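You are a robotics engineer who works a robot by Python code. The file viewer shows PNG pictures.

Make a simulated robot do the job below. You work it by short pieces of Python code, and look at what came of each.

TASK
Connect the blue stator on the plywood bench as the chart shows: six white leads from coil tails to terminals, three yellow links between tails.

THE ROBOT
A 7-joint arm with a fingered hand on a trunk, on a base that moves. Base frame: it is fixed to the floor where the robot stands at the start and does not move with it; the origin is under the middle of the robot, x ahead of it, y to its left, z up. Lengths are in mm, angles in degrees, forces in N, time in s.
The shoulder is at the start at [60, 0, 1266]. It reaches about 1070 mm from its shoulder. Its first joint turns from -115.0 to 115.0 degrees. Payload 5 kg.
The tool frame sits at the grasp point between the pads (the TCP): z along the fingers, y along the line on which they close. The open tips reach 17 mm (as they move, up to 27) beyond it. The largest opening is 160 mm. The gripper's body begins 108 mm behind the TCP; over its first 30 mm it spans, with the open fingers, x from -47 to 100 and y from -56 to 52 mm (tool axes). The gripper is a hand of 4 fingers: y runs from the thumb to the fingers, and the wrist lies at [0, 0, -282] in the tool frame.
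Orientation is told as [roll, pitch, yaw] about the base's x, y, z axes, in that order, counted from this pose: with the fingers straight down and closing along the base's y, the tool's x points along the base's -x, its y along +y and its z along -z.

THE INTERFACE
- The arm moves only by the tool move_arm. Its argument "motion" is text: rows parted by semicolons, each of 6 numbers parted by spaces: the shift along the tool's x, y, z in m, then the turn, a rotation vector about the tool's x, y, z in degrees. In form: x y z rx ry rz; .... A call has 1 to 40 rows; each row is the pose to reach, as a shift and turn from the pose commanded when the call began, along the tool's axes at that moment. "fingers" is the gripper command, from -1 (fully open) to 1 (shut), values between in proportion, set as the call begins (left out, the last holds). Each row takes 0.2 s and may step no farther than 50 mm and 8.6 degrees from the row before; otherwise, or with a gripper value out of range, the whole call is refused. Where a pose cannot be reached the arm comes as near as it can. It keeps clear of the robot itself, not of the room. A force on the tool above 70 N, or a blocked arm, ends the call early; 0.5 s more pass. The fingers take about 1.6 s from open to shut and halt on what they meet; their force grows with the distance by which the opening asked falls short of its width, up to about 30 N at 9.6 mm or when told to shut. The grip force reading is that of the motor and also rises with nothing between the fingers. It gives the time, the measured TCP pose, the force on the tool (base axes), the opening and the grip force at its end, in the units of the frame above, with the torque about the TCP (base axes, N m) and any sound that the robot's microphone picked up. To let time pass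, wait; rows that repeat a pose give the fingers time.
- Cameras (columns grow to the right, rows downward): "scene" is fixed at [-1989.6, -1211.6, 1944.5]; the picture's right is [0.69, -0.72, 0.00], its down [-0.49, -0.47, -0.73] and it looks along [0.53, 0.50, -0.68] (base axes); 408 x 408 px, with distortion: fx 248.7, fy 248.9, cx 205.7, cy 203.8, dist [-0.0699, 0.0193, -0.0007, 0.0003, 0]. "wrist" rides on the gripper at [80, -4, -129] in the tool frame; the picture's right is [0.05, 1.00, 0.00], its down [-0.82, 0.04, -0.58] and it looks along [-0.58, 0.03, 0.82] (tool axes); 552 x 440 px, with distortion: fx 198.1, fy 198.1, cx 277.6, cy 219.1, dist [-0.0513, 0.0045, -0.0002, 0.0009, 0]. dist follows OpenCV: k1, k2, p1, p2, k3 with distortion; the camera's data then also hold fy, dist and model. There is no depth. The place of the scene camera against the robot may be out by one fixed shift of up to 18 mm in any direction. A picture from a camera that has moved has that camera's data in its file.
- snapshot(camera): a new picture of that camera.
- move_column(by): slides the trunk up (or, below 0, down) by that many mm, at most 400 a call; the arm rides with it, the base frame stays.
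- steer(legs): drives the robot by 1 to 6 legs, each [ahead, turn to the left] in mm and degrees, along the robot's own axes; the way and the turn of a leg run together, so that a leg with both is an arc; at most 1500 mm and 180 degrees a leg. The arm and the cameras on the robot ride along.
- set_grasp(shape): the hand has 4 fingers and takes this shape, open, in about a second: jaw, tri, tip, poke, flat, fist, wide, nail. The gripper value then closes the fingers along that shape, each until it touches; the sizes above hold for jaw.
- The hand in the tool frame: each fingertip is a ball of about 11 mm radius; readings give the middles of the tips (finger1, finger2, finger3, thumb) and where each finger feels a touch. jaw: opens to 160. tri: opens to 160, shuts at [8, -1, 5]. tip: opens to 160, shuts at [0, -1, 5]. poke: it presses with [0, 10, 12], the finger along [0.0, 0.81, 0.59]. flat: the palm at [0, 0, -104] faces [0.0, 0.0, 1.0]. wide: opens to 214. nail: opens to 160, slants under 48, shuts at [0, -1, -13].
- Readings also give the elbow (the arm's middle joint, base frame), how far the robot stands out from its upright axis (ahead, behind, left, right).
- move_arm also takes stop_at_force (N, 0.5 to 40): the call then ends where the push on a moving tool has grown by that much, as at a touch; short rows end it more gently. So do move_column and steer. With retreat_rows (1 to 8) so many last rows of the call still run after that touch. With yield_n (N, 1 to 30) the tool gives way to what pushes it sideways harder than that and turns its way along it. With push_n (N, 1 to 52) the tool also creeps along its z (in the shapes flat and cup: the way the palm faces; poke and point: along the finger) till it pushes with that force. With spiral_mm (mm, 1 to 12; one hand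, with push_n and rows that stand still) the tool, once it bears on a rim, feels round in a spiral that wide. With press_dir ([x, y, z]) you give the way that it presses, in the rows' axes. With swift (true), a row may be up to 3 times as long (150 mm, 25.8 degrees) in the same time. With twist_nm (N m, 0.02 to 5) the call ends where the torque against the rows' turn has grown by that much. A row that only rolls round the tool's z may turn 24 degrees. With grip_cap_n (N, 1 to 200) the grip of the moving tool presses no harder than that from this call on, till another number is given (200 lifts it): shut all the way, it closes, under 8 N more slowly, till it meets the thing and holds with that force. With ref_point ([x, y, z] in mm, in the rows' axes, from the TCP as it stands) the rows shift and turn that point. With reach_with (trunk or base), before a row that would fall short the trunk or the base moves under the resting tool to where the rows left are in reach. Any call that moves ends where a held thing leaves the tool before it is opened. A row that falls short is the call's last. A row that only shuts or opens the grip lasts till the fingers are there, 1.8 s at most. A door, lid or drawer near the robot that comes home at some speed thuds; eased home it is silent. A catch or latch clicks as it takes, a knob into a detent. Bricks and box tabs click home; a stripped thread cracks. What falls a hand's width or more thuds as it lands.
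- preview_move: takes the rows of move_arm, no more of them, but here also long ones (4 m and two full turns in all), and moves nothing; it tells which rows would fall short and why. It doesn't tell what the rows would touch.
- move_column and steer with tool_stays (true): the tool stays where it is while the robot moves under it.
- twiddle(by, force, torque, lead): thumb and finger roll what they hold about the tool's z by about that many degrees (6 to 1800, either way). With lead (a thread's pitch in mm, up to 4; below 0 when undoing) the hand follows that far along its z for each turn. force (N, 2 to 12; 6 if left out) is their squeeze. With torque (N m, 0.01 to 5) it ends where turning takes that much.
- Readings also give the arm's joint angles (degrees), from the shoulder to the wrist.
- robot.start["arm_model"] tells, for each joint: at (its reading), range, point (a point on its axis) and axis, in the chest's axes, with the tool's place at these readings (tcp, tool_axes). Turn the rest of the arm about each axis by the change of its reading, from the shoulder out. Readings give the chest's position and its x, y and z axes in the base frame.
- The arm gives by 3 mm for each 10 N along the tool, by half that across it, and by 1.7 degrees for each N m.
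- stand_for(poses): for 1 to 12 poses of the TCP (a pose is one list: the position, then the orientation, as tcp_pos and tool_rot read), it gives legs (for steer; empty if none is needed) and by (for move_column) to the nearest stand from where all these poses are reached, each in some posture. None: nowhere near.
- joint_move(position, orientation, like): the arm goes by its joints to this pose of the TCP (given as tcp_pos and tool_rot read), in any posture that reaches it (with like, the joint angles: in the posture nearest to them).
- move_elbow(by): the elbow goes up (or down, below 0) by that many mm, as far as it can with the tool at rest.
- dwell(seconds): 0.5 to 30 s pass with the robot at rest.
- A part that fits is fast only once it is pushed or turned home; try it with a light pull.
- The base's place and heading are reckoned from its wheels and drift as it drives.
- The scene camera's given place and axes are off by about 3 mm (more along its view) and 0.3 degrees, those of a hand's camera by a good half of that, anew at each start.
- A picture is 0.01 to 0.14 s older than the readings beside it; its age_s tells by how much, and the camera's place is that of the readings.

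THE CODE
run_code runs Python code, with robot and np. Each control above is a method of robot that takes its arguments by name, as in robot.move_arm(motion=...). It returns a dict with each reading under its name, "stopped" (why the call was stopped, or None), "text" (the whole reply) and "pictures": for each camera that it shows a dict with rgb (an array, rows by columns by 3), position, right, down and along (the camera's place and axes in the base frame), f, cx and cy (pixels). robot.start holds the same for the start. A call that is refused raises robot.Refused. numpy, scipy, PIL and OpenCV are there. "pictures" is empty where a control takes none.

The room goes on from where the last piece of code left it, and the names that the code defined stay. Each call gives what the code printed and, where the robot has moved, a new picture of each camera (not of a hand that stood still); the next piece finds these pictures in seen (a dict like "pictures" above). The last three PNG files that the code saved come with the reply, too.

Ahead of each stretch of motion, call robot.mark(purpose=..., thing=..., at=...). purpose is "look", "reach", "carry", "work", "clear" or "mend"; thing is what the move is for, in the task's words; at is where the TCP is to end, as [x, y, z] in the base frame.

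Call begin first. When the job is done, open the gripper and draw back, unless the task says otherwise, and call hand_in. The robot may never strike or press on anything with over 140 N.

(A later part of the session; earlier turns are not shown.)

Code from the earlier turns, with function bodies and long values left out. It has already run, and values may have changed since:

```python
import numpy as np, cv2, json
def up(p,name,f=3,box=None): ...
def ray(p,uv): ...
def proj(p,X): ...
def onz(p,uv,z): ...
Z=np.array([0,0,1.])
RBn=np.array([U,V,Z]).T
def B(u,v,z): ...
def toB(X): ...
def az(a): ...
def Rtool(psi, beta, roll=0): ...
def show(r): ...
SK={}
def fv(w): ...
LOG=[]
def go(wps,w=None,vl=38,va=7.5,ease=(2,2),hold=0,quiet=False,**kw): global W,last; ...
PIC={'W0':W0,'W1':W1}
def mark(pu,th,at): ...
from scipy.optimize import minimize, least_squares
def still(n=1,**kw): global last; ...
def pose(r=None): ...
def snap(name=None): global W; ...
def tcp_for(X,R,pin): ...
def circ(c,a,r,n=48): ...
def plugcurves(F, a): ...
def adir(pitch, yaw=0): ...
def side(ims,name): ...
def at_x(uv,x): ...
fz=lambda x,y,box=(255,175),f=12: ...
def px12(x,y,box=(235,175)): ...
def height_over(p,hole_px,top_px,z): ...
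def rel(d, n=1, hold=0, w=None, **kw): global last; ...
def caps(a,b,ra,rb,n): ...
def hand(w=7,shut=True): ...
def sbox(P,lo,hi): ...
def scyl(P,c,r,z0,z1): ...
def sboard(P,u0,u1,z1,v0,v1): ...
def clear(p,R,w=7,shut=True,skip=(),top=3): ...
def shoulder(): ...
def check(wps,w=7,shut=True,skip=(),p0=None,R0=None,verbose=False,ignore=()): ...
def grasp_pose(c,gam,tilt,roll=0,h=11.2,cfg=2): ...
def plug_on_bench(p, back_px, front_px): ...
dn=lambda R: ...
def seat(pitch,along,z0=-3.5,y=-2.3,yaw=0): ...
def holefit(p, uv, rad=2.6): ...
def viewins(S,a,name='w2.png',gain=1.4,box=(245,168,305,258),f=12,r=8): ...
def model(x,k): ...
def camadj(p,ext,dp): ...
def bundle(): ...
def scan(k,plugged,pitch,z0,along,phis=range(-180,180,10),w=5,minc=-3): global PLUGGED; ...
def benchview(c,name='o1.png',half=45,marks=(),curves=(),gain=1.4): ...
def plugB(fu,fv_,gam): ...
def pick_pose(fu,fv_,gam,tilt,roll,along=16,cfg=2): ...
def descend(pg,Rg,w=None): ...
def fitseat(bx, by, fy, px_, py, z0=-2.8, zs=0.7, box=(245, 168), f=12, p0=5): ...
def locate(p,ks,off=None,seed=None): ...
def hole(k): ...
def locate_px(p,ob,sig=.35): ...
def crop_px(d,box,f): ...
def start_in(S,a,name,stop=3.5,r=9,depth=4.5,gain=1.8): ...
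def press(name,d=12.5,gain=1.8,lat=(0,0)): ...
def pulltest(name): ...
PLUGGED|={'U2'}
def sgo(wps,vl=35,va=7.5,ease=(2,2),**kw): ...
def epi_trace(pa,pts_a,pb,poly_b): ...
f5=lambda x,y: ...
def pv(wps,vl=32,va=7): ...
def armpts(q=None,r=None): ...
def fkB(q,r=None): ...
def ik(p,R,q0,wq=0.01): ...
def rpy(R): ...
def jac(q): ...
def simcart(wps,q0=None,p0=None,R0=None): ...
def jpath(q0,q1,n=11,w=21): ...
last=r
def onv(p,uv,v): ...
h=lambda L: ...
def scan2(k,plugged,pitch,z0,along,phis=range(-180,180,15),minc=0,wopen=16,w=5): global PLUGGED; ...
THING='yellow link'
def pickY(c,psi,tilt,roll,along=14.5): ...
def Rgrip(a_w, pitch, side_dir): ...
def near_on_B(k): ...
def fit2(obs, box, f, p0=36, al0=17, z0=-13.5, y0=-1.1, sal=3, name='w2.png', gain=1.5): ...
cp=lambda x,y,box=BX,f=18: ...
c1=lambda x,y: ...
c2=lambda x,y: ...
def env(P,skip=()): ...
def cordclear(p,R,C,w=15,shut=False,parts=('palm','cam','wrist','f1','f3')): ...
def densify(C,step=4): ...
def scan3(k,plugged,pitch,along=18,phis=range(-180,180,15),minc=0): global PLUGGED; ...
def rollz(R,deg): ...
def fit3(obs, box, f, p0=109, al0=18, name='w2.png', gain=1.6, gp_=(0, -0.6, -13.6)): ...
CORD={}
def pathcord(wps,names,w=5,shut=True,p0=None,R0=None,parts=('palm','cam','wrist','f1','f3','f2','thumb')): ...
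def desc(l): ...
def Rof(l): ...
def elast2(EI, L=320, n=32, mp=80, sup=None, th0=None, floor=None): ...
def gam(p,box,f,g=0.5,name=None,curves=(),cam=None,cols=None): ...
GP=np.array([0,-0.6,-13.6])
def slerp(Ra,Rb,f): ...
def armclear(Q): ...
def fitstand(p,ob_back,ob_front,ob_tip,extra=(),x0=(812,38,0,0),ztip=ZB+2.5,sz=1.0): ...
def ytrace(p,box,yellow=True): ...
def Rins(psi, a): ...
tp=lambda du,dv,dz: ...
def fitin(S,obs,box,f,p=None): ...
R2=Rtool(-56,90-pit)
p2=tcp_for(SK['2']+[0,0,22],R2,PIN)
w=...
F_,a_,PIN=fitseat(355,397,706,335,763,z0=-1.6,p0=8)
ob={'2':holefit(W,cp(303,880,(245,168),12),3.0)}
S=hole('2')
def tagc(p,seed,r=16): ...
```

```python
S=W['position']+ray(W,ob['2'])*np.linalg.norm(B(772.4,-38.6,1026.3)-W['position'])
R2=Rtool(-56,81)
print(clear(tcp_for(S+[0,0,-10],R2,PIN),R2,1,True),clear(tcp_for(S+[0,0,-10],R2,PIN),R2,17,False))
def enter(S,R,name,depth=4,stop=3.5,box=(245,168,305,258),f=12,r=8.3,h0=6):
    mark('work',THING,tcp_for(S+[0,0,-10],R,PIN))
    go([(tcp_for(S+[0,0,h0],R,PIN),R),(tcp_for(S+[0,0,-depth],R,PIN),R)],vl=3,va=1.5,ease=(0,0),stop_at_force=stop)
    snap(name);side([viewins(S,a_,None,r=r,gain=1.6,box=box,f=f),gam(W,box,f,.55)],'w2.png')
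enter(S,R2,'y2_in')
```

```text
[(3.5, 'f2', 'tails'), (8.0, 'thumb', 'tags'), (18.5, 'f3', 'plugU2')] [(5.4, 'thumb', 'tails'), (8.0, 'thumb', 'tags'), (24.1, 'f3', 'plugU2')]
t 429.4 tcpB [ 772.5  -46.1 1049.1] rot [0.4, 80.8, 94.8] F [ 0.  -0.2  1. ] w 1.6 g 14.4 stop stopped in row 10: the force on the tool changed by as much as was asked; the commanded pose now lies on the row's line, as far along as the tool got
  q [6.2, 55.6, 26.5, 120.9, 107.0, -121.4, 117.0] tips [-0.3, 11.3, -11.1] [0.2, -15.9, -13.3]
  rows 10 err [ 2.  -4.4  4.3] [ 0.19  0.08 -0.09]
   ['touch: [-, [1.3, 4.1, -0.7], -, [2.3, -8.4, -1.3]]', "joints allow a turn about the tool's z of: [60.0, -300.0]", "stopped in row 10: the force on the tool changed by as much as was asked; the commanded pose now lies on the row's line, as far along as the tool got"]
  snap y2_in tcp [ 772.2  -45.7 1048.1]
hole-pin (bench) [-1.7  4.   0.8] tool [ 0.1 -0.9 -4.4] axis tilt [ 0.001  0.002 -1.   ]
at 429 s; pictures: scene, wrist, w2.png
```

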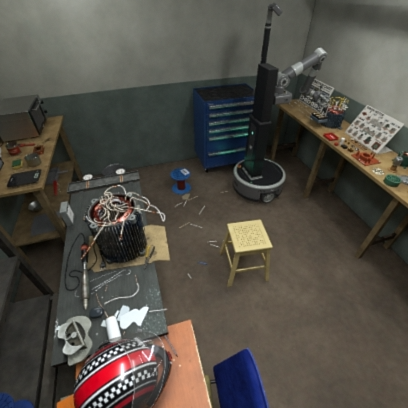

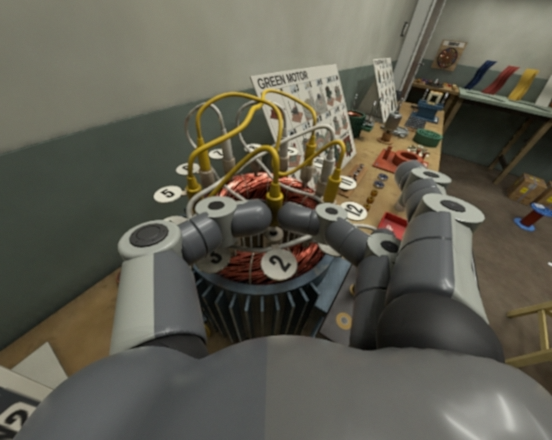

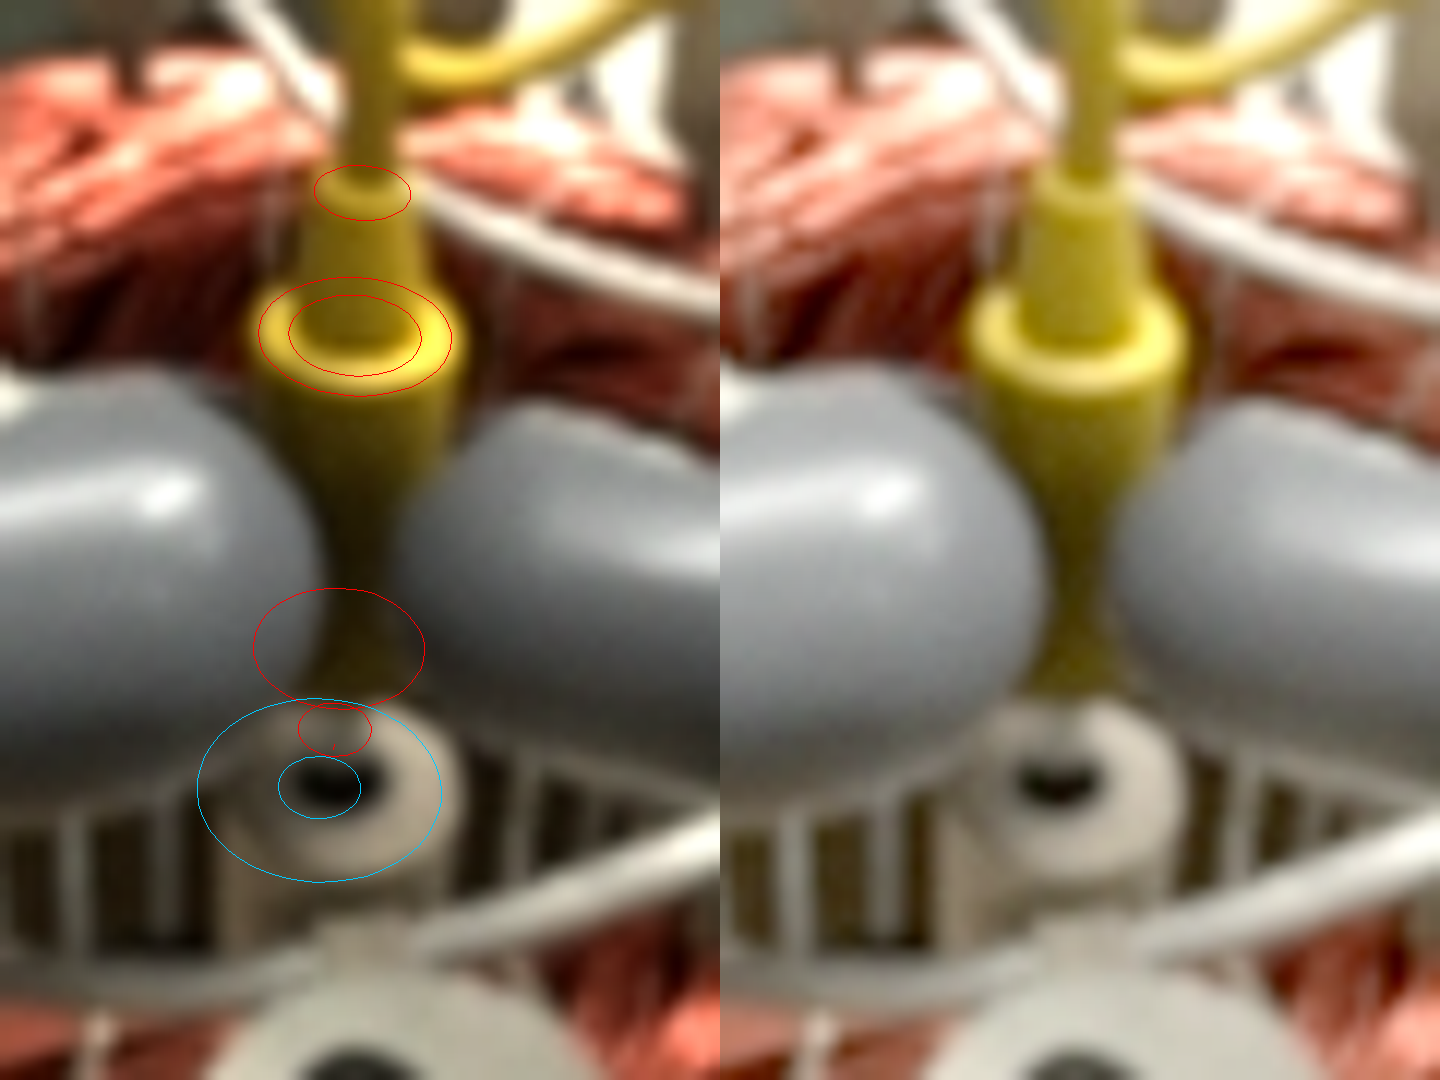

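```python
t,R=pose();tip=t+R@PIN
S=onz(W,holefit(W,cp(340,783,(245,168),12),2.8),tip[2]+0.2);d=S-tip;d[2]=0;print(toB(d).round(1))
def relpath(ds,**kw):
    global last
    t,R=pose()
    r=robot.move_arm(motion='; '.join('%.5f %.5f %.5f 0 0 0'%tuple(R.T@np.array(x)/1000) for x in ds),**kw);last=r;show(r)
    print('  ',[l for l in r['text'].split('\n') if l.startswith(('touch','stopped','mean','heard')) or ':' not in l]);LOG.append({k:v for k,v in r.items() if k!='pictures'});return r
relpath([Z*2+d*.2,Z*2.5+d,Z*.5+d,-Z*1.5+d,-Z*3.5+d],stop_at_force=3.5)
snap('y2_in1');side([viewins(S,a_,None,r=8.3,gain=1.6),gam(W,(245,168,305,258),12,.55)],'w2.png')
```

```text
[-2.3  3.   0. ]
t 431.3 tcpB [ 770.2  -42.7 1045.1] rot [0.4, 80.9, 94.9] F [-0.2 -0.6  1.9] w 1.6 g 14.4 stop stopped in row 5: the force on the tool changed by as much as was asked; the commanded pose now lies on the row's line, as far along as the tool got
  q [5.4, 55.8, 26.1, 121.0, 107.5, -121.4, 117.6] tips [-0.3, 11.3, -11.1] [0.2, -15.9, -13.3]
   ['touch: [-, [0.7, 3.9, -1.0], -, [3.2, -8.4, -1.8]]', "stopped in row 5: the force on the tool changed by as much as was asked; the commanded pose now lies on the row's line, as far along as the tool got"]
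  snap y2_in1 tcp [ 769.4  -42.7 1045.8]
hole-pin (bench) [ 0.6 -0.1  2.4] tool [ 2.5 -0.4 -0. ] axis tilt [-0.     0.003 -1.   ]
at 431 s; pictures: scene, wrist, w2.png
```

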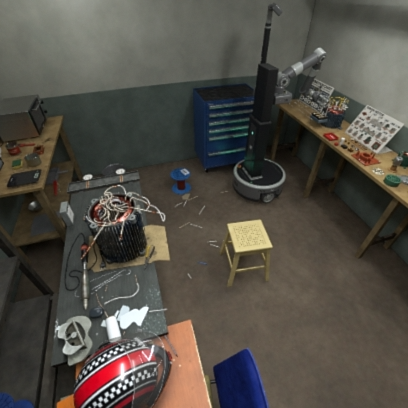

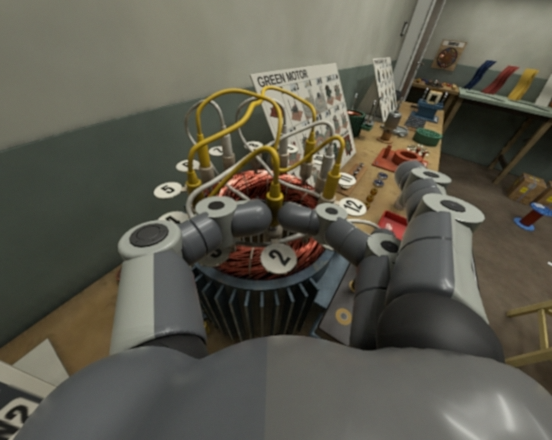

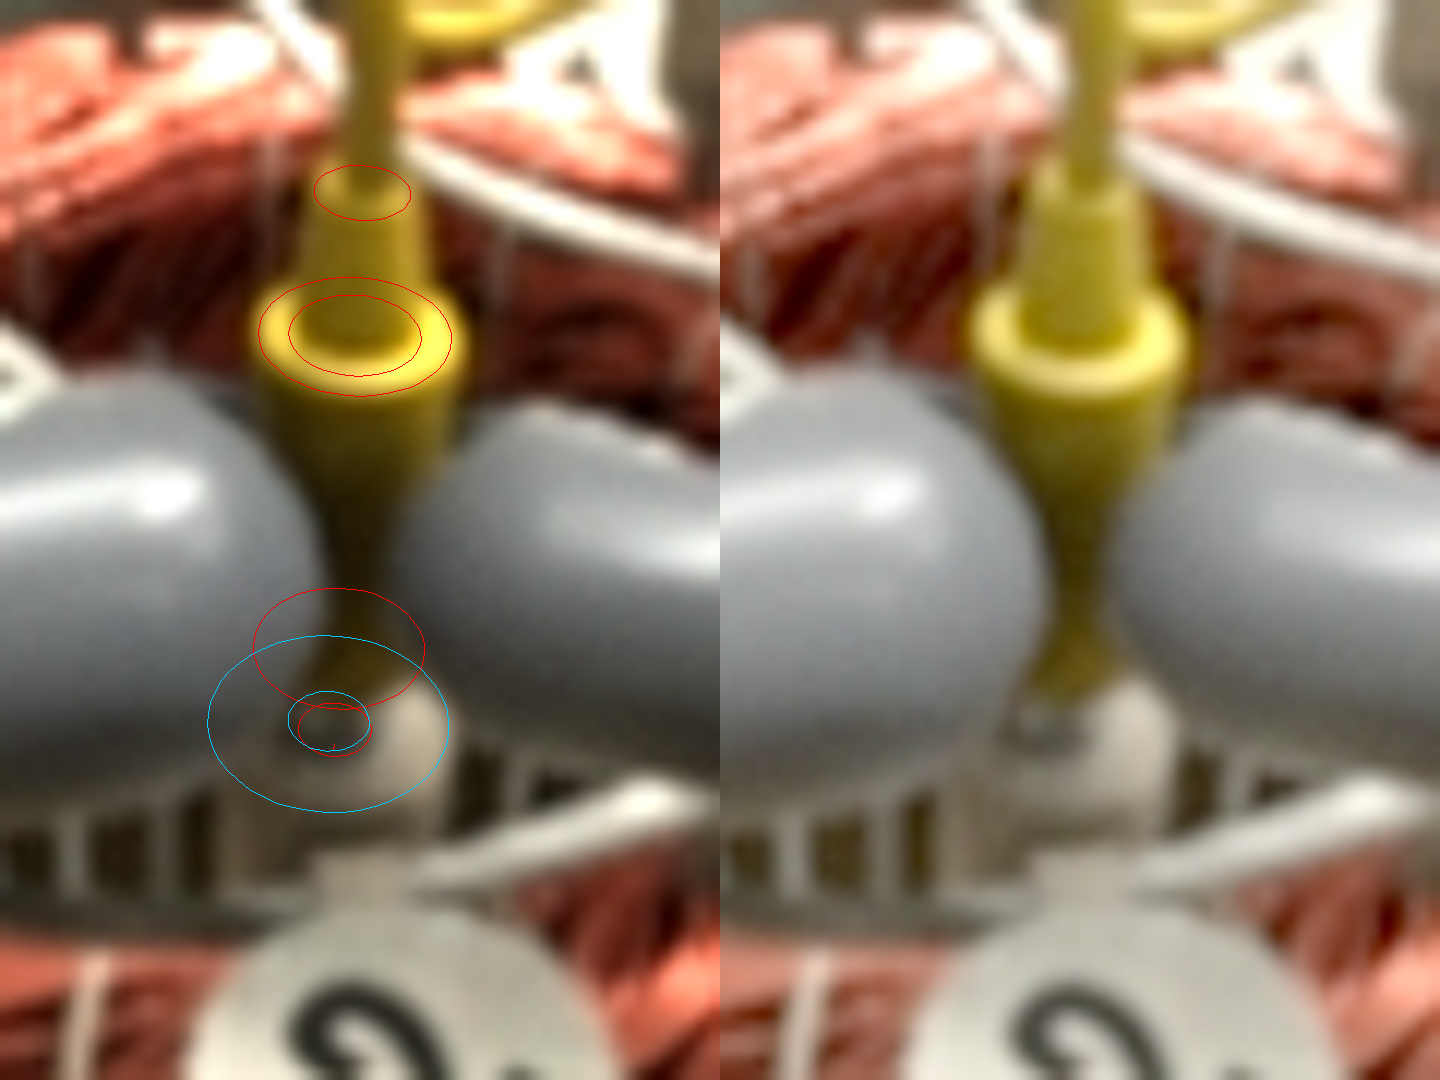

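```python
z0=last['tcp_pos'][2]
rel(B(0,0,-12)+az(-56)*0.8,7,hold=2,stop_at_force=17,fingers=1,grip_cap_n=24)
print('travel',z0-last['tcp_pos'][2])
snap('y2_in2');side([viewins(S,a_,None,r=8.3,gain=1.6),gam(W,(245,168,305,258),12,.55)],'w2.png')
```

```text
t 433.3 tcpB [ 770.   -42.9 1039. ] rot [0.6, 81.1, 95.0] F [-2.4  0.8 11.9] w 0.1 g 24.2 stop None
  q [4.6, 56.9, 25.1, 120.3, 107.3, -121.3, 118.3] tips [-0.3, 11.3, -11.1] [0.2, -15.9, -13.3]
   ['mean force: [-2.24, 2.29, 12.47]', 'touch: [-, [3.4, 4.2, -1.3], -, [6.4, -8.3, -0.9]]', 'heard: snap']
travel 6.099999999999909
  snap y2_in2 tcp [ 769.5  -41.7 1039.6]
hole-pin (bench) [ 0.4 -1.   8.7] tool [ 8.7  0.2 -0.3] axis tilt [ 0.001 -0.003 -1.   ]
at 433 s; pictures: scene, wrist, w2.png
```

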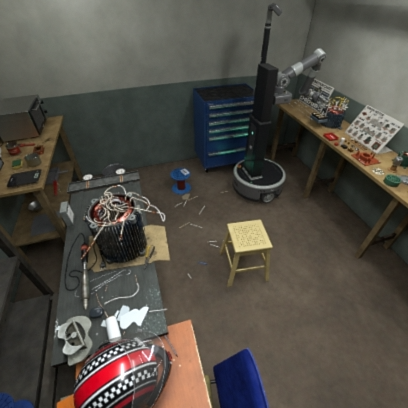

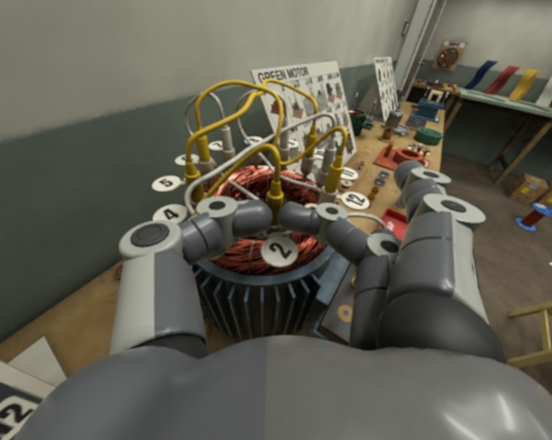

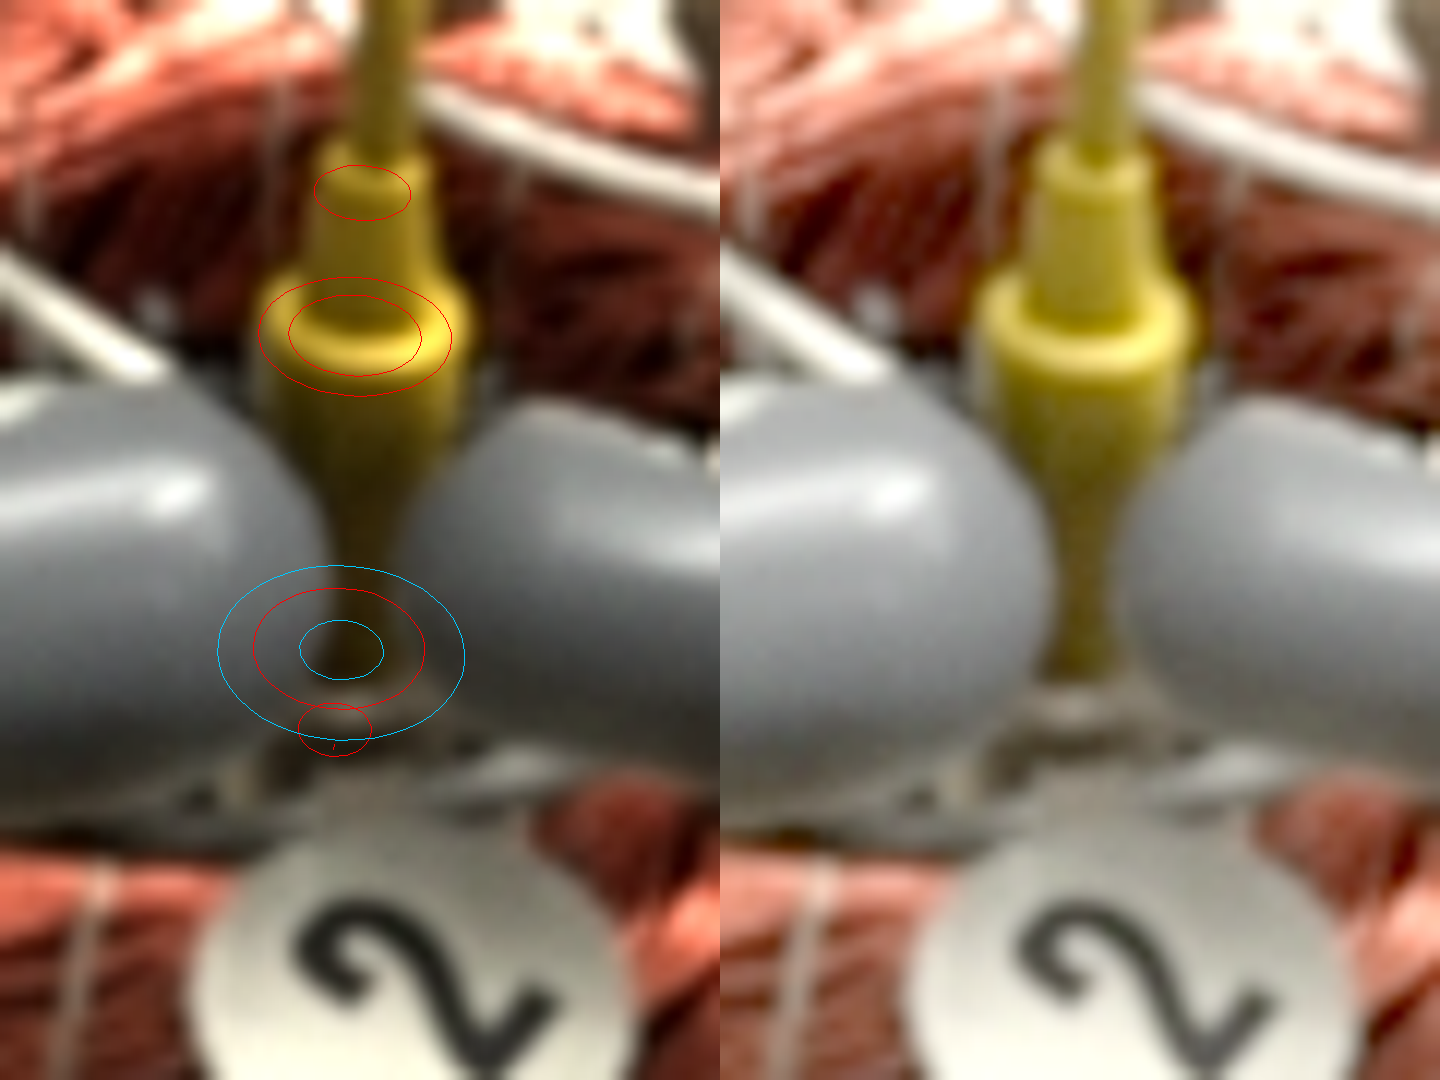

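```python
r=rel(B(-0.4,0.6,6.5),2,hold=2)
assert 'pop' not in r['text']
PLUGGED.add('2')
t,R=pose()
pa=t+az(116)*75+Z*16
mark('clear',THING,pa)
still(1,fingers=fv(17))
w=[(t+az(124)*25+Z*4,R),(pa,Rtool(-50,62))]
sgo(w,vl=18,va=5)
snap('y2_back');up(W,'w1.png',2)
```

```text
t 434.2 tcpB [ 770.   -42.9 1039.3] rot [1.4, 80.8, 95.7] F [-3.2  1.  -6.1] w 0.0 g 24.2 stop None
  q [4.5, 56.5, 25.2, 120.5, 107.5, -120.8, 117.8] tips [-0.1, 11.0, -9.9] [0.2, -15.9, -13.3]
   ['mean force: [-2.28, 1.48, -5.9]', 'touch: [-, [3.0, 4.5, -0.8], -, [5.7, -8.8, -0.9]]']
t 436.1 tcpB [ 770.2  -42.7 1039.4] rot [0.4, 80.9, 94.7] F [ 0.7  1.3 -0.4] w 17.0 g 0.1 stop None
  q [4.4, 56.6, 25.1, 120.4, 107.5, -120.9, 118.1] tips [0.0, 19.0, -11.5] [-0.1, -21.8, -14.4]
   []
t 438.2 tcpB [ 737.1   24.5 1057.7] rot [-0.4, 62.3, 100.1] F [ 0.6  0.1 -0.4] w 17.2 g 0.1 stop None
  q [15.1, 45.8, 43.7, 130.0, 105.0, -104.4, 100.2] tips [0.0, 19.0, -11.5] [-0.1, -21.8, -14.4]
  rows 8 err [-0.1 -0.   2.4] [-0.26 -0.24 -0.05]
   ["joints allow a turn about the tool's z of: [70.0, -290.0]"]
  snap y2_back tcp [ 736.8   25.4 1057.5]
at 438 s; pictures: scene, wrist, w1.png
```

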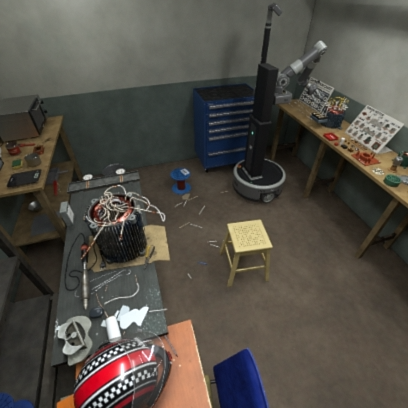

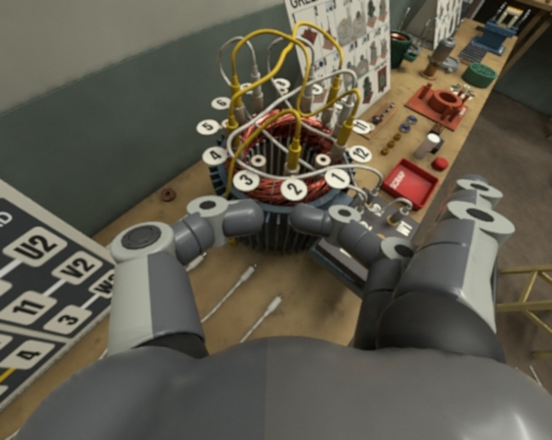

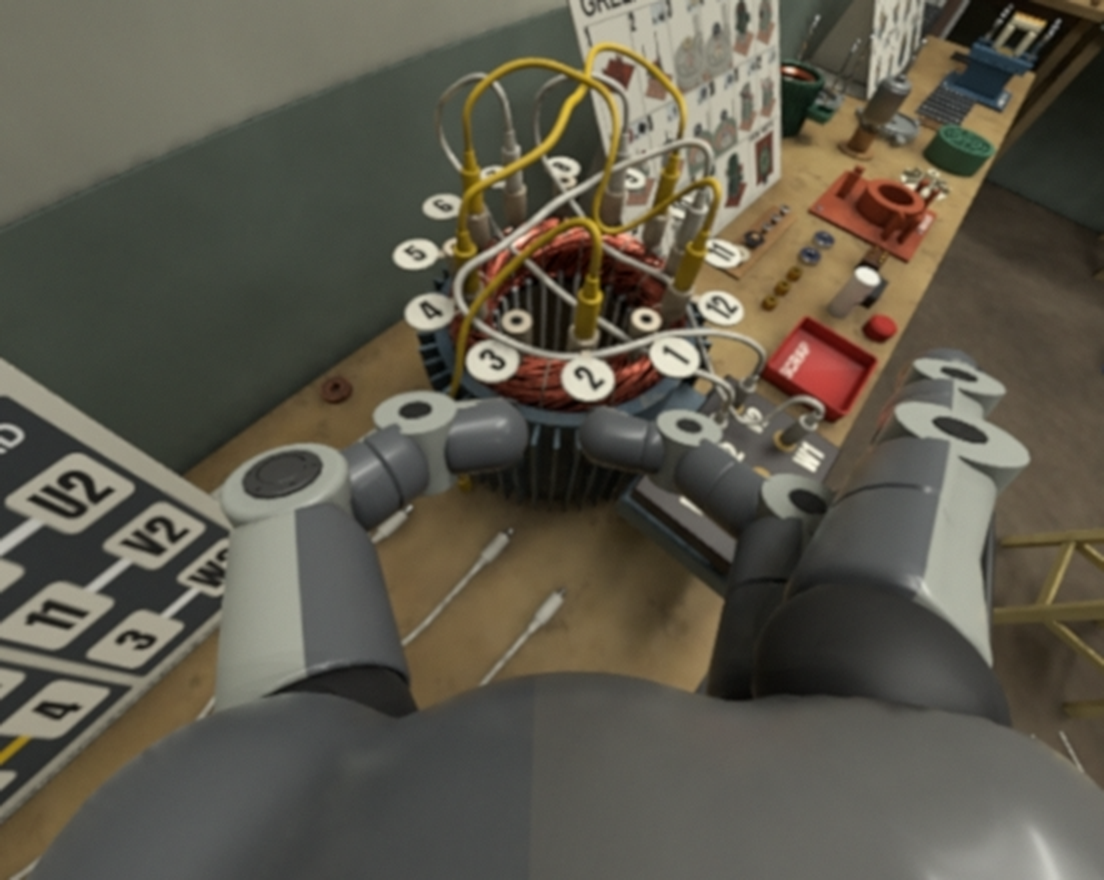

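```python
print([(z,toB(onz(W,(232,241),z)).round()) for z in (835,845,855)])
up(W,'w1.png',7,(205,10,375,150))
up(PIC['y12_j'],'w2.png',5,(45,5,305,235))
```

```text
[(835, array([831.,  33., 835.])), (845, array([827.,  35., 845.])), (855, array([823.,  36., 855.]))]
at 438 s; pictures: w1.png, w2.png
```

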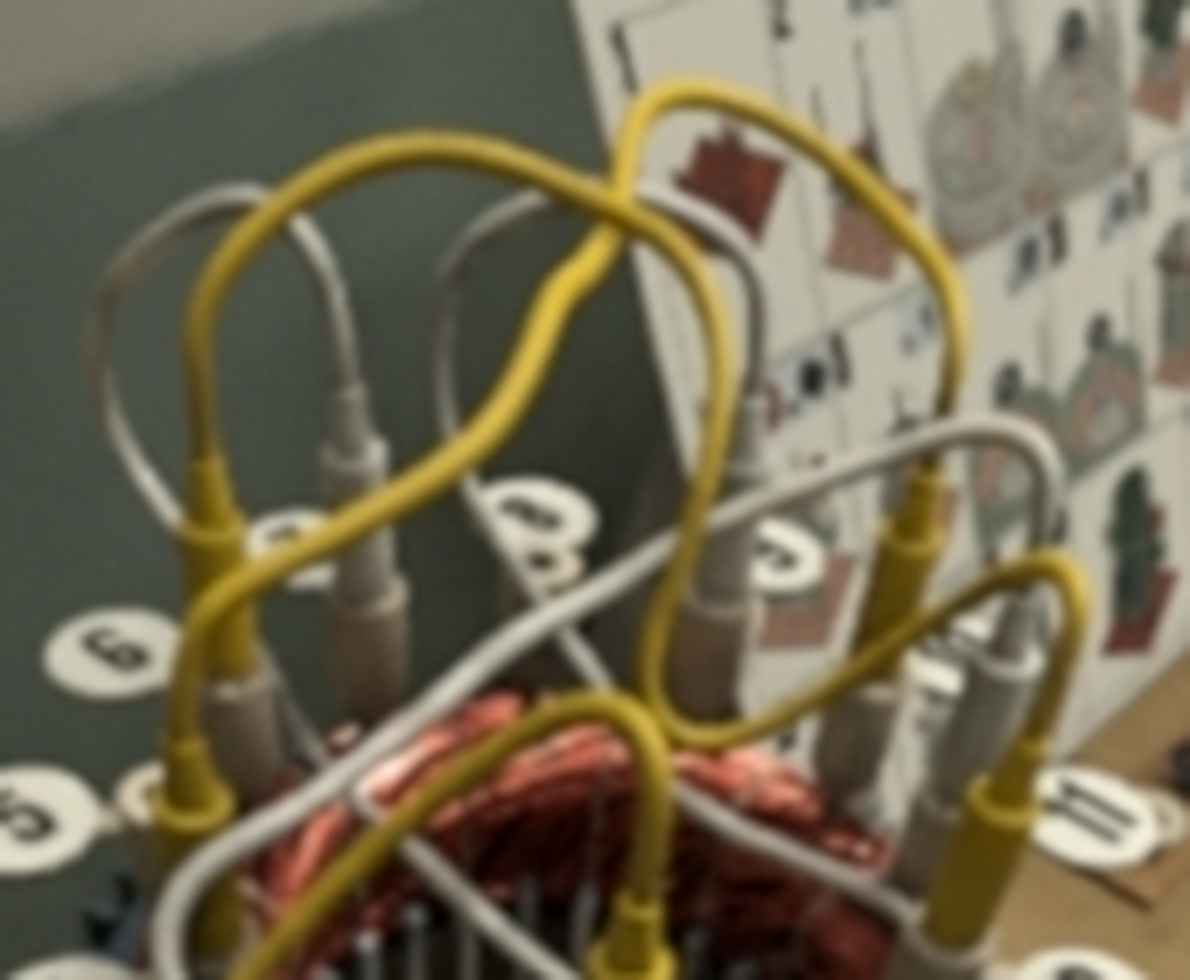

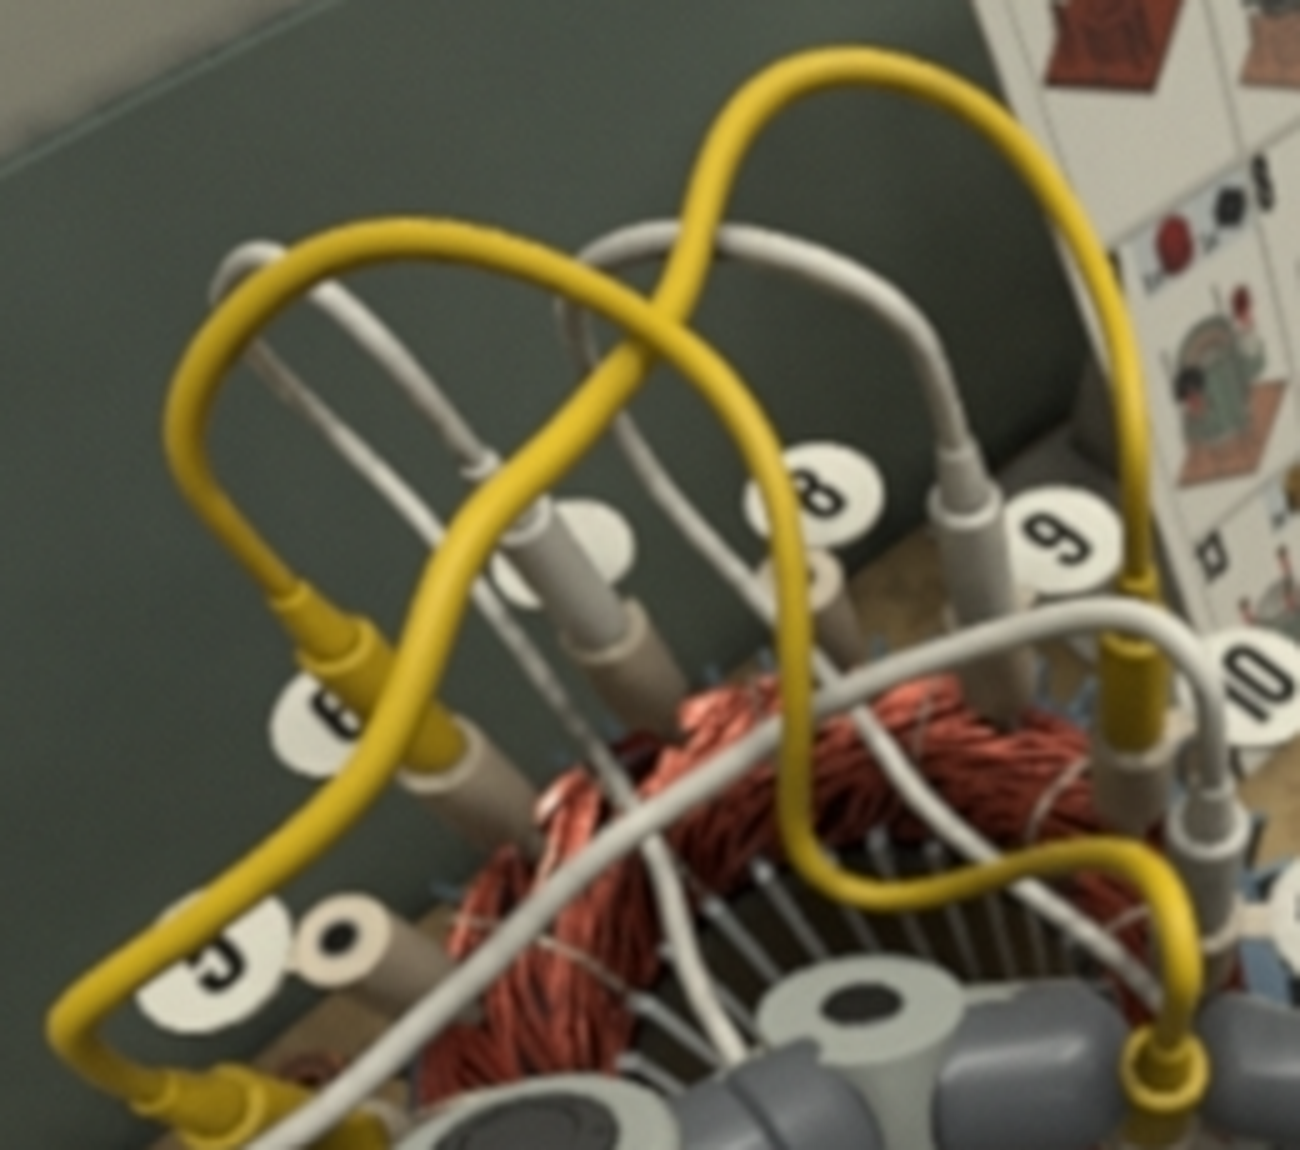

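```python
from scipy.interpolate import splprep,splev
def fitcord(init,views,fix=(0,-1),n=14,sm=0.02):
    C=densify(np.array(init,float),2);X0=C[np.linspace(0,len(C)-1,n).astype(int)]
    def curve(X):
        tck,_=splprep(X.T,s=0,u=np.linspace(0,1,len(X)));return np.array(splev(np.linspace(0,1,160),tck)).T
    def res(x):
        X=x.reshape(-1,3);Cb=curve(X)@RBn.T;r=[]
        for p,pl in views:
            uv=proj(p,Cb);a,b=uv[:-1],uv[1:];d=b-a
            for q in pl:
                tt=np.clip(((q-a)*d).sum(1)/((d*d).sum(1)+1e-9),0,1);r.append(np.linalg.norm(a+d*tt[:,None]-q,axis=1).min())
        L=np.linalg.norm(np.diff(X,axis=0),axis=1)
        return np.r_[r,(np.diff(X,2,axis=0)*sm*3).ravel(),(L-L.mean())*.3,np.concatenate([(X[i]-X0[i]) for i in fix])*.7,(X-X0).ravel()*.005]
    o=least_squares(res,X0.ravel(),loss='soft_l1',max_nfev=60);C=curve(o.x.reshape(-1,3))
    print('len',np.linalg.norm(np.diff(C,axis=0),axis=1).sum().round(),'rms',np.sqrt((o.fun[:sum(len(v[1]) for v in views)]**2).mean()).round(2),o.x.reshape(-1,3).round().astype(int).tolist());return C
A=PIC['y2_back'];Bp=PIC['y12_j']
ca=lambda L:np.array([cp(x,y,(205,10),7) for x,y in L]);cb=lambda L:np.array([cp(x,y,(45,5),5) for x,y in L])
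CORD['Y104']=fitcord([(839,-22,1063),(842,-25,1090),(845,-60,1105),(850,-100,1125),(850,-140,1140),(820,-160,1120),(801,-160,1063)],
 [(A,ca([(183,740),(188,660),(230,590),(330,535),(450,465),(520,380),(560,290),(615,215),(640,120),(700,92),(800,135),(900,215),(955,310),(945,400),(928,470)])),
  (Bp,cb([(150,1095),(85,1065),(65,1025),(150,960),(290,860),(385,740),(450,570),(520,480),(630,370),(690,260),(735,120),(850,62),(980,110),(1080,240),(1130,420),(1135,580)]))])
CORD['Y612']=fitcord([(889,-73,1063),(885,-78,1105),(860,-100,1125),(830,-115,1100),(815,-110,1050),(790,-105,1050),(760,-110,1085),(751,-109,1063)],
 [(A,ca([(208,460),(200,340),(240,230),(340,165),(440,145),(550,180),(640,220),(705,290),(718,400),(690,550),(655,670),(675,725),(720,738),(850,675),(960,605),(1040,562),(1078,600),(1030,740)])),
  (Bp,cb([(290,600),(205,500),(183,420),(230,320),(330,250),(430,238),(560,275),(680,345),(760,440),(792,560),(795,720),(800,850),(870,895),(980,880),(1090,853),(1160,880),(1182,970),(1165,1040)]))])
CORD['W1']=fitcord([(838,-160,1063),(850,-165,1095),(890,-175,1090),(900,-160,1050),(870,-135,1028),(830,-125,1015),(775,-125,1015)],
 [(A,ca([(748,400),(752,290),(710,225),(640,192),(520,205),(455,265),(440,360),(460,465),(520,570),(590,665),(700,805),(800,865),(905,915)])),
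  (Bp,cb([(960,450),(930,340),(860,275),(750,238),(650,235),(580,265),(570,320),(600,390),(660,490),(760,595),(860,715),(940,820),(1040,900),(1140,985)]))])
CORD['U2']=fitcord([(889,-110,1063),(895,-110,1090),(940,-112,1095),(985,-112,1060),(950,-95,1025),(889,-84,1015),(850,-75,1012)],
 [(A,ca([(348,390),(335,290),(295,215),(240,192),(160,225),(105,300),(100,380),(130,465),(175,525),(290,715),(320,760)])),
  (Bp,cb([(480,462),(400,360),(320,280),(260,250),(222,285),(255,345),(350,440),(440,535),(540,670),(620,790)]))])
CORD['V2b']=fitcord([(769,-141,1063),(775,-135,1090),(800,-100,1085),(820,-55,1060),(825,-15,1035)],
 [(A,ca([(1040,580),(1048,490),(1020,435),(960,430),(850,465),(720,520),(580,595),(450,690),(340,775),(230,845),(175,910)])),
  (Bp,cb([(1210,790),(1205,690),(1165,622),(1090,613),(960,645),(820,710),(680,805),(540,920),(420,1025),(300,1115)]))],fix=(0,))
ALLP=('palm','cam','wrist','f1','f3','f2','thumb')
for psi in (15,30,45,60,75):
  for pit in (105,118):
    F_,a_=seat(pit,18,-12.5);R=Rtool(psi,90-pit);p=SK['8']-R@F_
    print(psi,pit,clear(p,R,6,True,top=2),[(k,cordclear(p,R,CORD[k],6,True,ALLP)) for k in ('Y104','Y612','W1','U2')],int(np.linalg.norm(p-282*R[:,2]-shoulder())))
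```

```text
len 670.0 rms 1.43 [[839, -20, 1062], [830, -49, 1085], [814, -93, 1066], [789, -105, 1027], [767, -129, 991], [784, -148, 1031], [809, -129, 1071], [835, -106, 1108], [850, -145, 1103], [840, -71, 1082], [852, -117, 1079], [867, -165, 1097], [837, -178, 1092], [802, -158, 1063]]
len 300.0 rms 0.45 [[889, -73, 1062], [892, -78, 1083], [883, -89, 1100], [863, -91, 1105], [851, -101, 1114], [860, -117, 1100], [839, -125, 1093], [823, -119, 1080], [816, -106, 1062], [811, -99, 1041], [793, -112, 1046], [779, -118, 1063], [762, -118, 1080], [752, -108, 1063]]
len 368.0 rms 0.53 [[839, -159, 1062], [855, -153, 1086], [875, -136, 1089], [887, -154, 1075], [888, -178, 1064], [907, -162, 1063], [923, -143, 1059], [900, -133, 1065], [885, -129, 1043], [865, -134, 1023], [840, -131, 1010], [813, -130, 1002], [781, -137, 996], [775, -125, 1015]]
len 329.0 rms 0.4 [[890, -107, 1063], [903, -106, 1086], [926, -101, 1083], [949, -101, 1077], [966, -116, 1067], [975, -135, 1057], [969, -113, 1064], [950, -99, 1062], [956, -101, 1038], [939, -102, 1019], [918, -99, 1006], [895, -94, 995], [872, -87, 1001], [851, -75, 1012]]
len 183.0 rms 0.11 [[769, -141, 1063], [773, -138, 1073], [781, -144, 1080], [793, -137, 1079], [803, -128, 1074], [809, -115, 1075], [809, -102, 1072], [814, -89, 1071], [818, -76, 1065], [823, -64, 1060], [827, -52, 1054], [831, -39, 1049], [836, -25, 1045], [837, -12, 1039]]
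15 105 [(6.9, 'thumb', 'plug7'), (7.3, 'f2', 'tails')] [('Y104', (3.6, 'thumb')), ('Y612', (-11.1, 'thumb')), ('W1', (-6.9, 'f2')), ('U2', (13.0, 'thumb'))] 738
15 118 [(4.9, 'wrist', 'wall'), (5.7, 'thumb', 'plug7')] [('Y104', (9.2, 'thumb')), ('Y612', (-10.8, 'thumb')), ('W1', (-7.2, 'f2')), ('U2', (10.4, 'thumb'))] 787
30 105 [(7.3, 'f2', 'tails'), (12.7, 'f2', 'tags')] [('Y104', (-10.9, 'thumb')), ('Y612', (-12.7, 'thumb')), ('W1', (-8.6, 'f2')), ('U2', (22.0, 'thumb'))] 728
30 118 [(7.3, 'f2', 'tails'), (12.8, 'f2', 'tags')] [('Y104', (-3.7, 'thumb')), ('Y612', (-7.4, 'thumb')), ('W1', (-7.1, 'f2')), ('U2', (20.4, 'thumb'))] 770
45 105 [(7.3, 'f2', 'tails'), (12.7, 'f2', 'tags')] [('Y104', (-8.1, 'thumb')), ('Y612', (-11.5, 'thumb')), ('W1', (-8.1, 'f2')), ('U2', (27.7, 'thumb'))] 714
45 118 [(7.3, 'f2', 'tails'), (12.8, 'f2', 'tags')] [('Y104', (-12.6, 'thumb')), ('Y612', (-7.1, 'thumb')), ('W1', (-7.3, 'f2')), ('U2', (20.3, 'f1'))] 746
60 105 [(7.3, 'f2', 'tails'), (12.7, 'f2', 'tags')] [('Y104', (-12.8, 'thumb')), ('Y612', (-4.9, 'thumb')), ('W1', (-10.3, 'f2')), ('U2', (10.0, 'f1'))] 698
60 118 [(7.3, 'f2', 'tails'), (12.8, 'f2', 'tags')] [('Y104', (-6.3, 'thumb')), ('Y612', (-6.0, 'thumb')), ('W1', (-9.9, 'f2')), ('U2', (2.8, 'f1'))] 718
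75 105 [(7.3, 'f2', 'tails'), (9.4, 'thumb', 'plug9')] [('Y104', (-12.4, 'thumb')), ('Y612', (-13.3, 'thumb')), ('W1', (-8.5, 'f2')), ('U2', (-7.8, 'f1'))] 681
75 118 [(7.3, 'f2', 'tails'), (10.3, 'thumb', 'plug9')] [('Y104', (-11.5, 'thumb')), ('Y612', (-13.4, 'thumb')), ('W1', (-7.4, 'f2')), ('U2', (-7.6, 'f1'))] 687
at 438 s; pictures: none, as the robot has not moved
```

```python
CORD['Y104']=densify(np.array([(839,-22,1063),(840,-32,1085),(843,-60,1092),(848,-95,1098),(855,-125,1105),(860,-155,1112),(835,-172,1098),(801,-160,1063)],float))
RG=Rtool(90,-24,8)
pgr=B(826,35,847)-RG@GP
ppre=pgr+az(90)*32+Z*28
print(clear(pgr,RG,17,False),clear(pgr,RG,7,True))
t,R=pose()
w=[(B(745,88,1040),slerp(R,RG,.25)),(B(780,125,985),slerp(R,RG,.6)),(B(815,103,915),slerp(R,RG,.92)),(ppre,RG)]
check(w,17,False)
mark('reach',THING,pgr)
sgo(w,vl=32,va=7)
snap('y2_pre2');up(W,'w1.png',2);side([gam(W,(245,170,305,270),10,.7),gam(PIC['y2_back'],(217,225,247,255),16,.7)],'w2.png')
```

```text
[(6.6, 'thumb', 'stator'), (12.4, 'thumb', 'bench'), (39.0, 'palm', 'coil')] [(2.0, 'f1', 'bench'), (6.1, 'thumb', 'stator'), (39.0, 'palm', 'coil')]
n 50 wrist dist 397 603 min at 5 [(17.3, 'f3', 'tags', 34), (38.3, 'f3', 'plug4', 30), (38.4, 'thumb', 'stator', 49), (39.1, 'f3', 'plug2', 22), (40.0, 'f3', 'tails', 28)]
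t 443.3 tcpB [827.5  62.6 863.2] rot [8.2, -23.3, -122.6] F [ 0.1 -0.   0.5] w 17.2 g 0.1 stop None
  q [28.5, 81.5, 61.6, 91.0, 109.3, -95.0, -84.9] tips [0.0, 19.0, -11.5] [-0.1, -21.8, -14.4]
  rows 24 err [-0.8  1.2  0.4] [0.65 0.18 0.23]
   ["joints allow a turn about the tool's z of: [300.0, -90.0]"]
  snap y2_pre2 tcp [826.4  62.5 863. ]
at 443 s; pictures: scene, wrist, w1.png, w2.png
```

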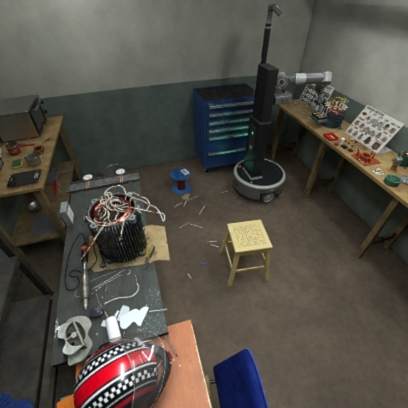

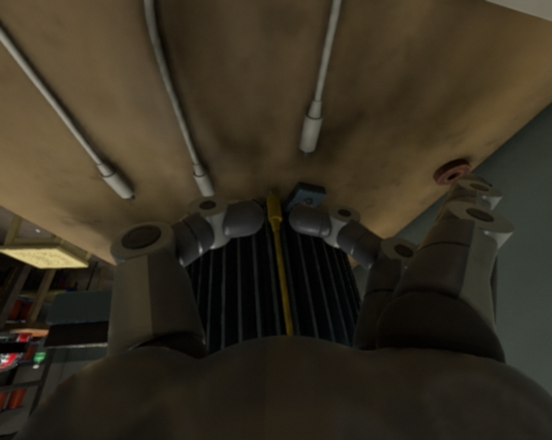

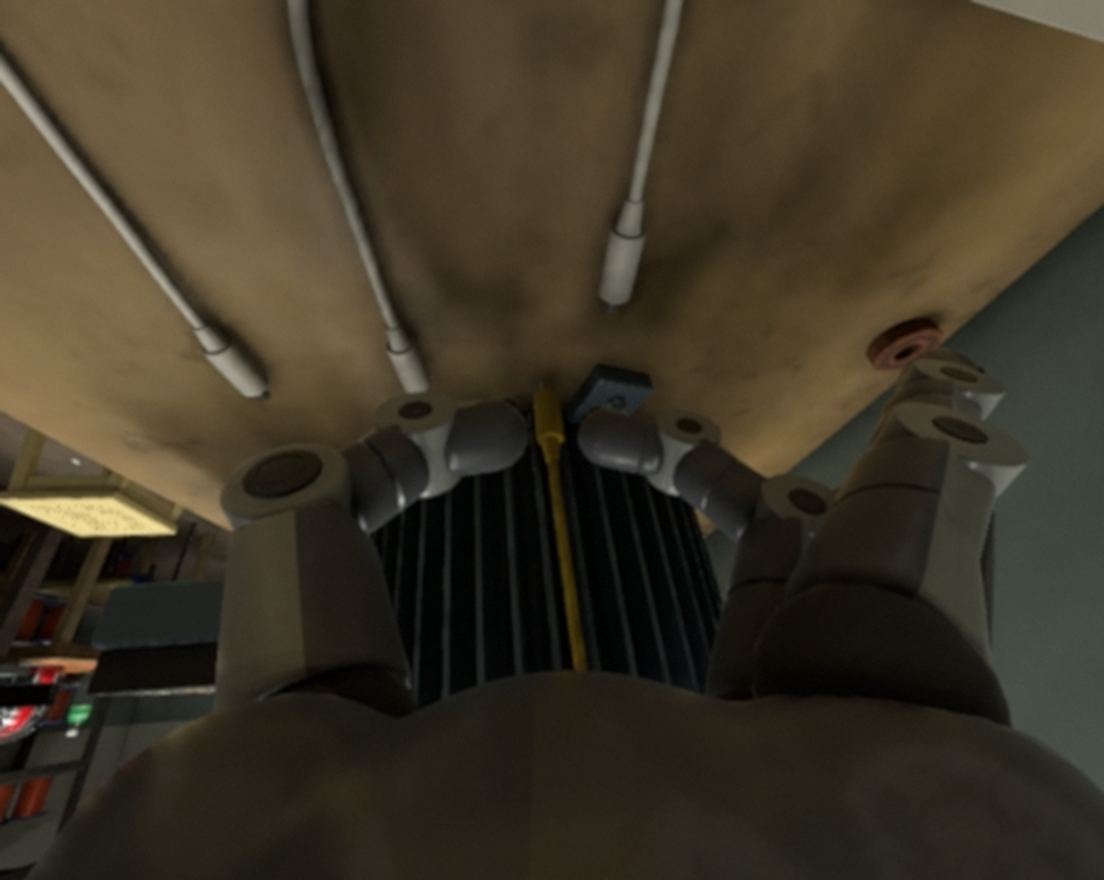

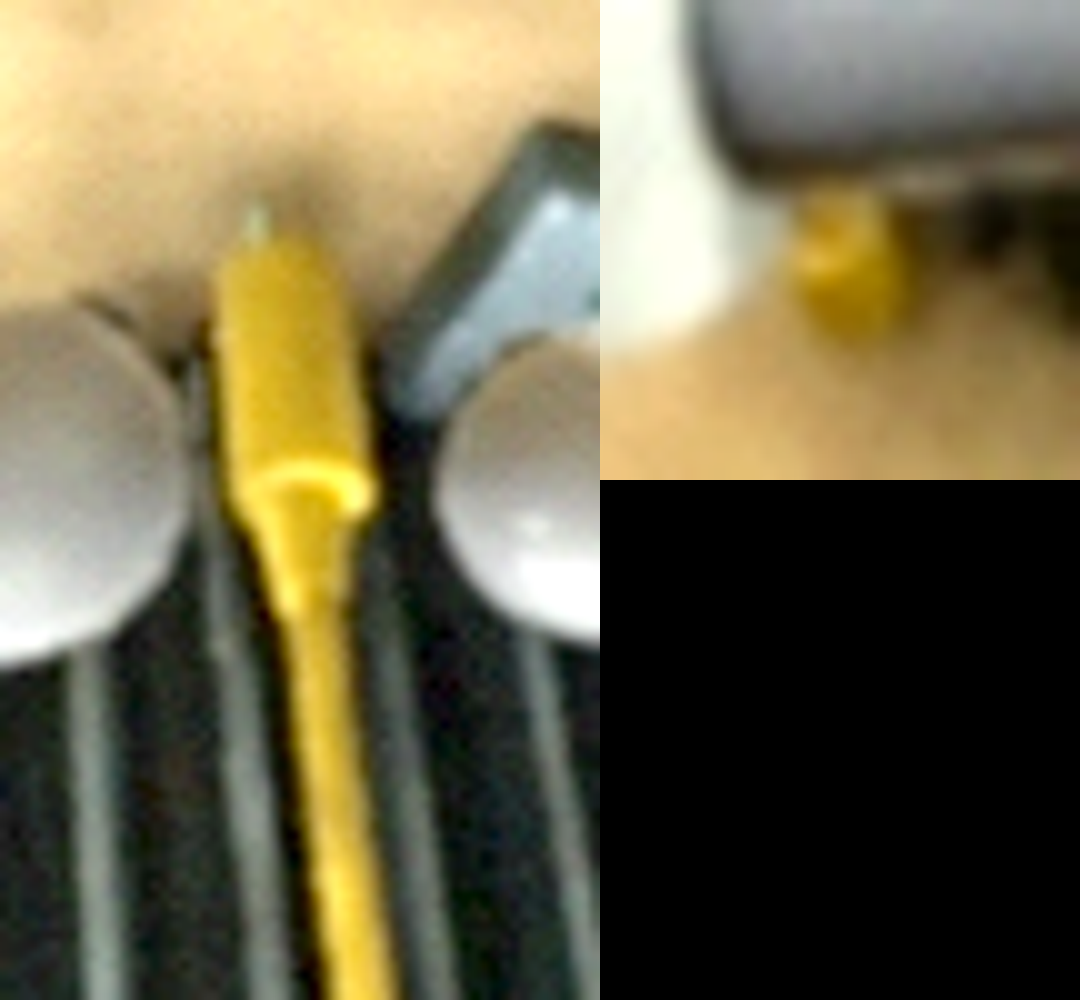

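```python
bx=(245,170)
ex=[(PIC['y2_back'],cp(240,228,(217,225),16),33.5),(PIC['y2_back'],cp(255,292,(217,225),16),7.5)]
for sz in (10,1.0,.15): T,a=fitstand(W,cp(305,497,bx,10),cp(277,275,bx,10),cp(265,215,bx,10),extra=ex,x0=(826,35,0,0),sz=sz)
# common landmarks (plugs lying on the bench) to tie the two views together
Pb=PIC['y2_back']
side([gam(W,(185,155,225,205),10,.8),gam(Pb,(232,255,272,305),10,.8),gam(W,(290,105,330,160),10,.8)],'w1.png')
```

```text
tip [826.4  33.8 822.7] axis [ 0.   -0.04 -1.  ] back [826.3  35.2 856.2] res [ 0.2  0.3  0.2 -0.2  0.7  0.  -0.2  0.7  1.9  1.4 -0.   0.  -0.1]
tip [826.3  33.9 822.8] axis [ 0.   -0.04 -1.  ] back [826.2  35.3 856.3] res [ 0.2  0.4  0.2 -0.2  0.7  0.1 -0.3  0.8  1.8  1.5 -0.2  0.  -0.1]
tip [826.3  34.1 823. ] axis [ 0.   -0.04 -1.  ] back [826.2  35.6 856.5] res [ 0.2  0.5  0.1 -0.1  0.7  0.1 -0.5  0.8  1.7  1.5 -0.1  0.  -0.1]
at 443 s; pictures: w1.png
```

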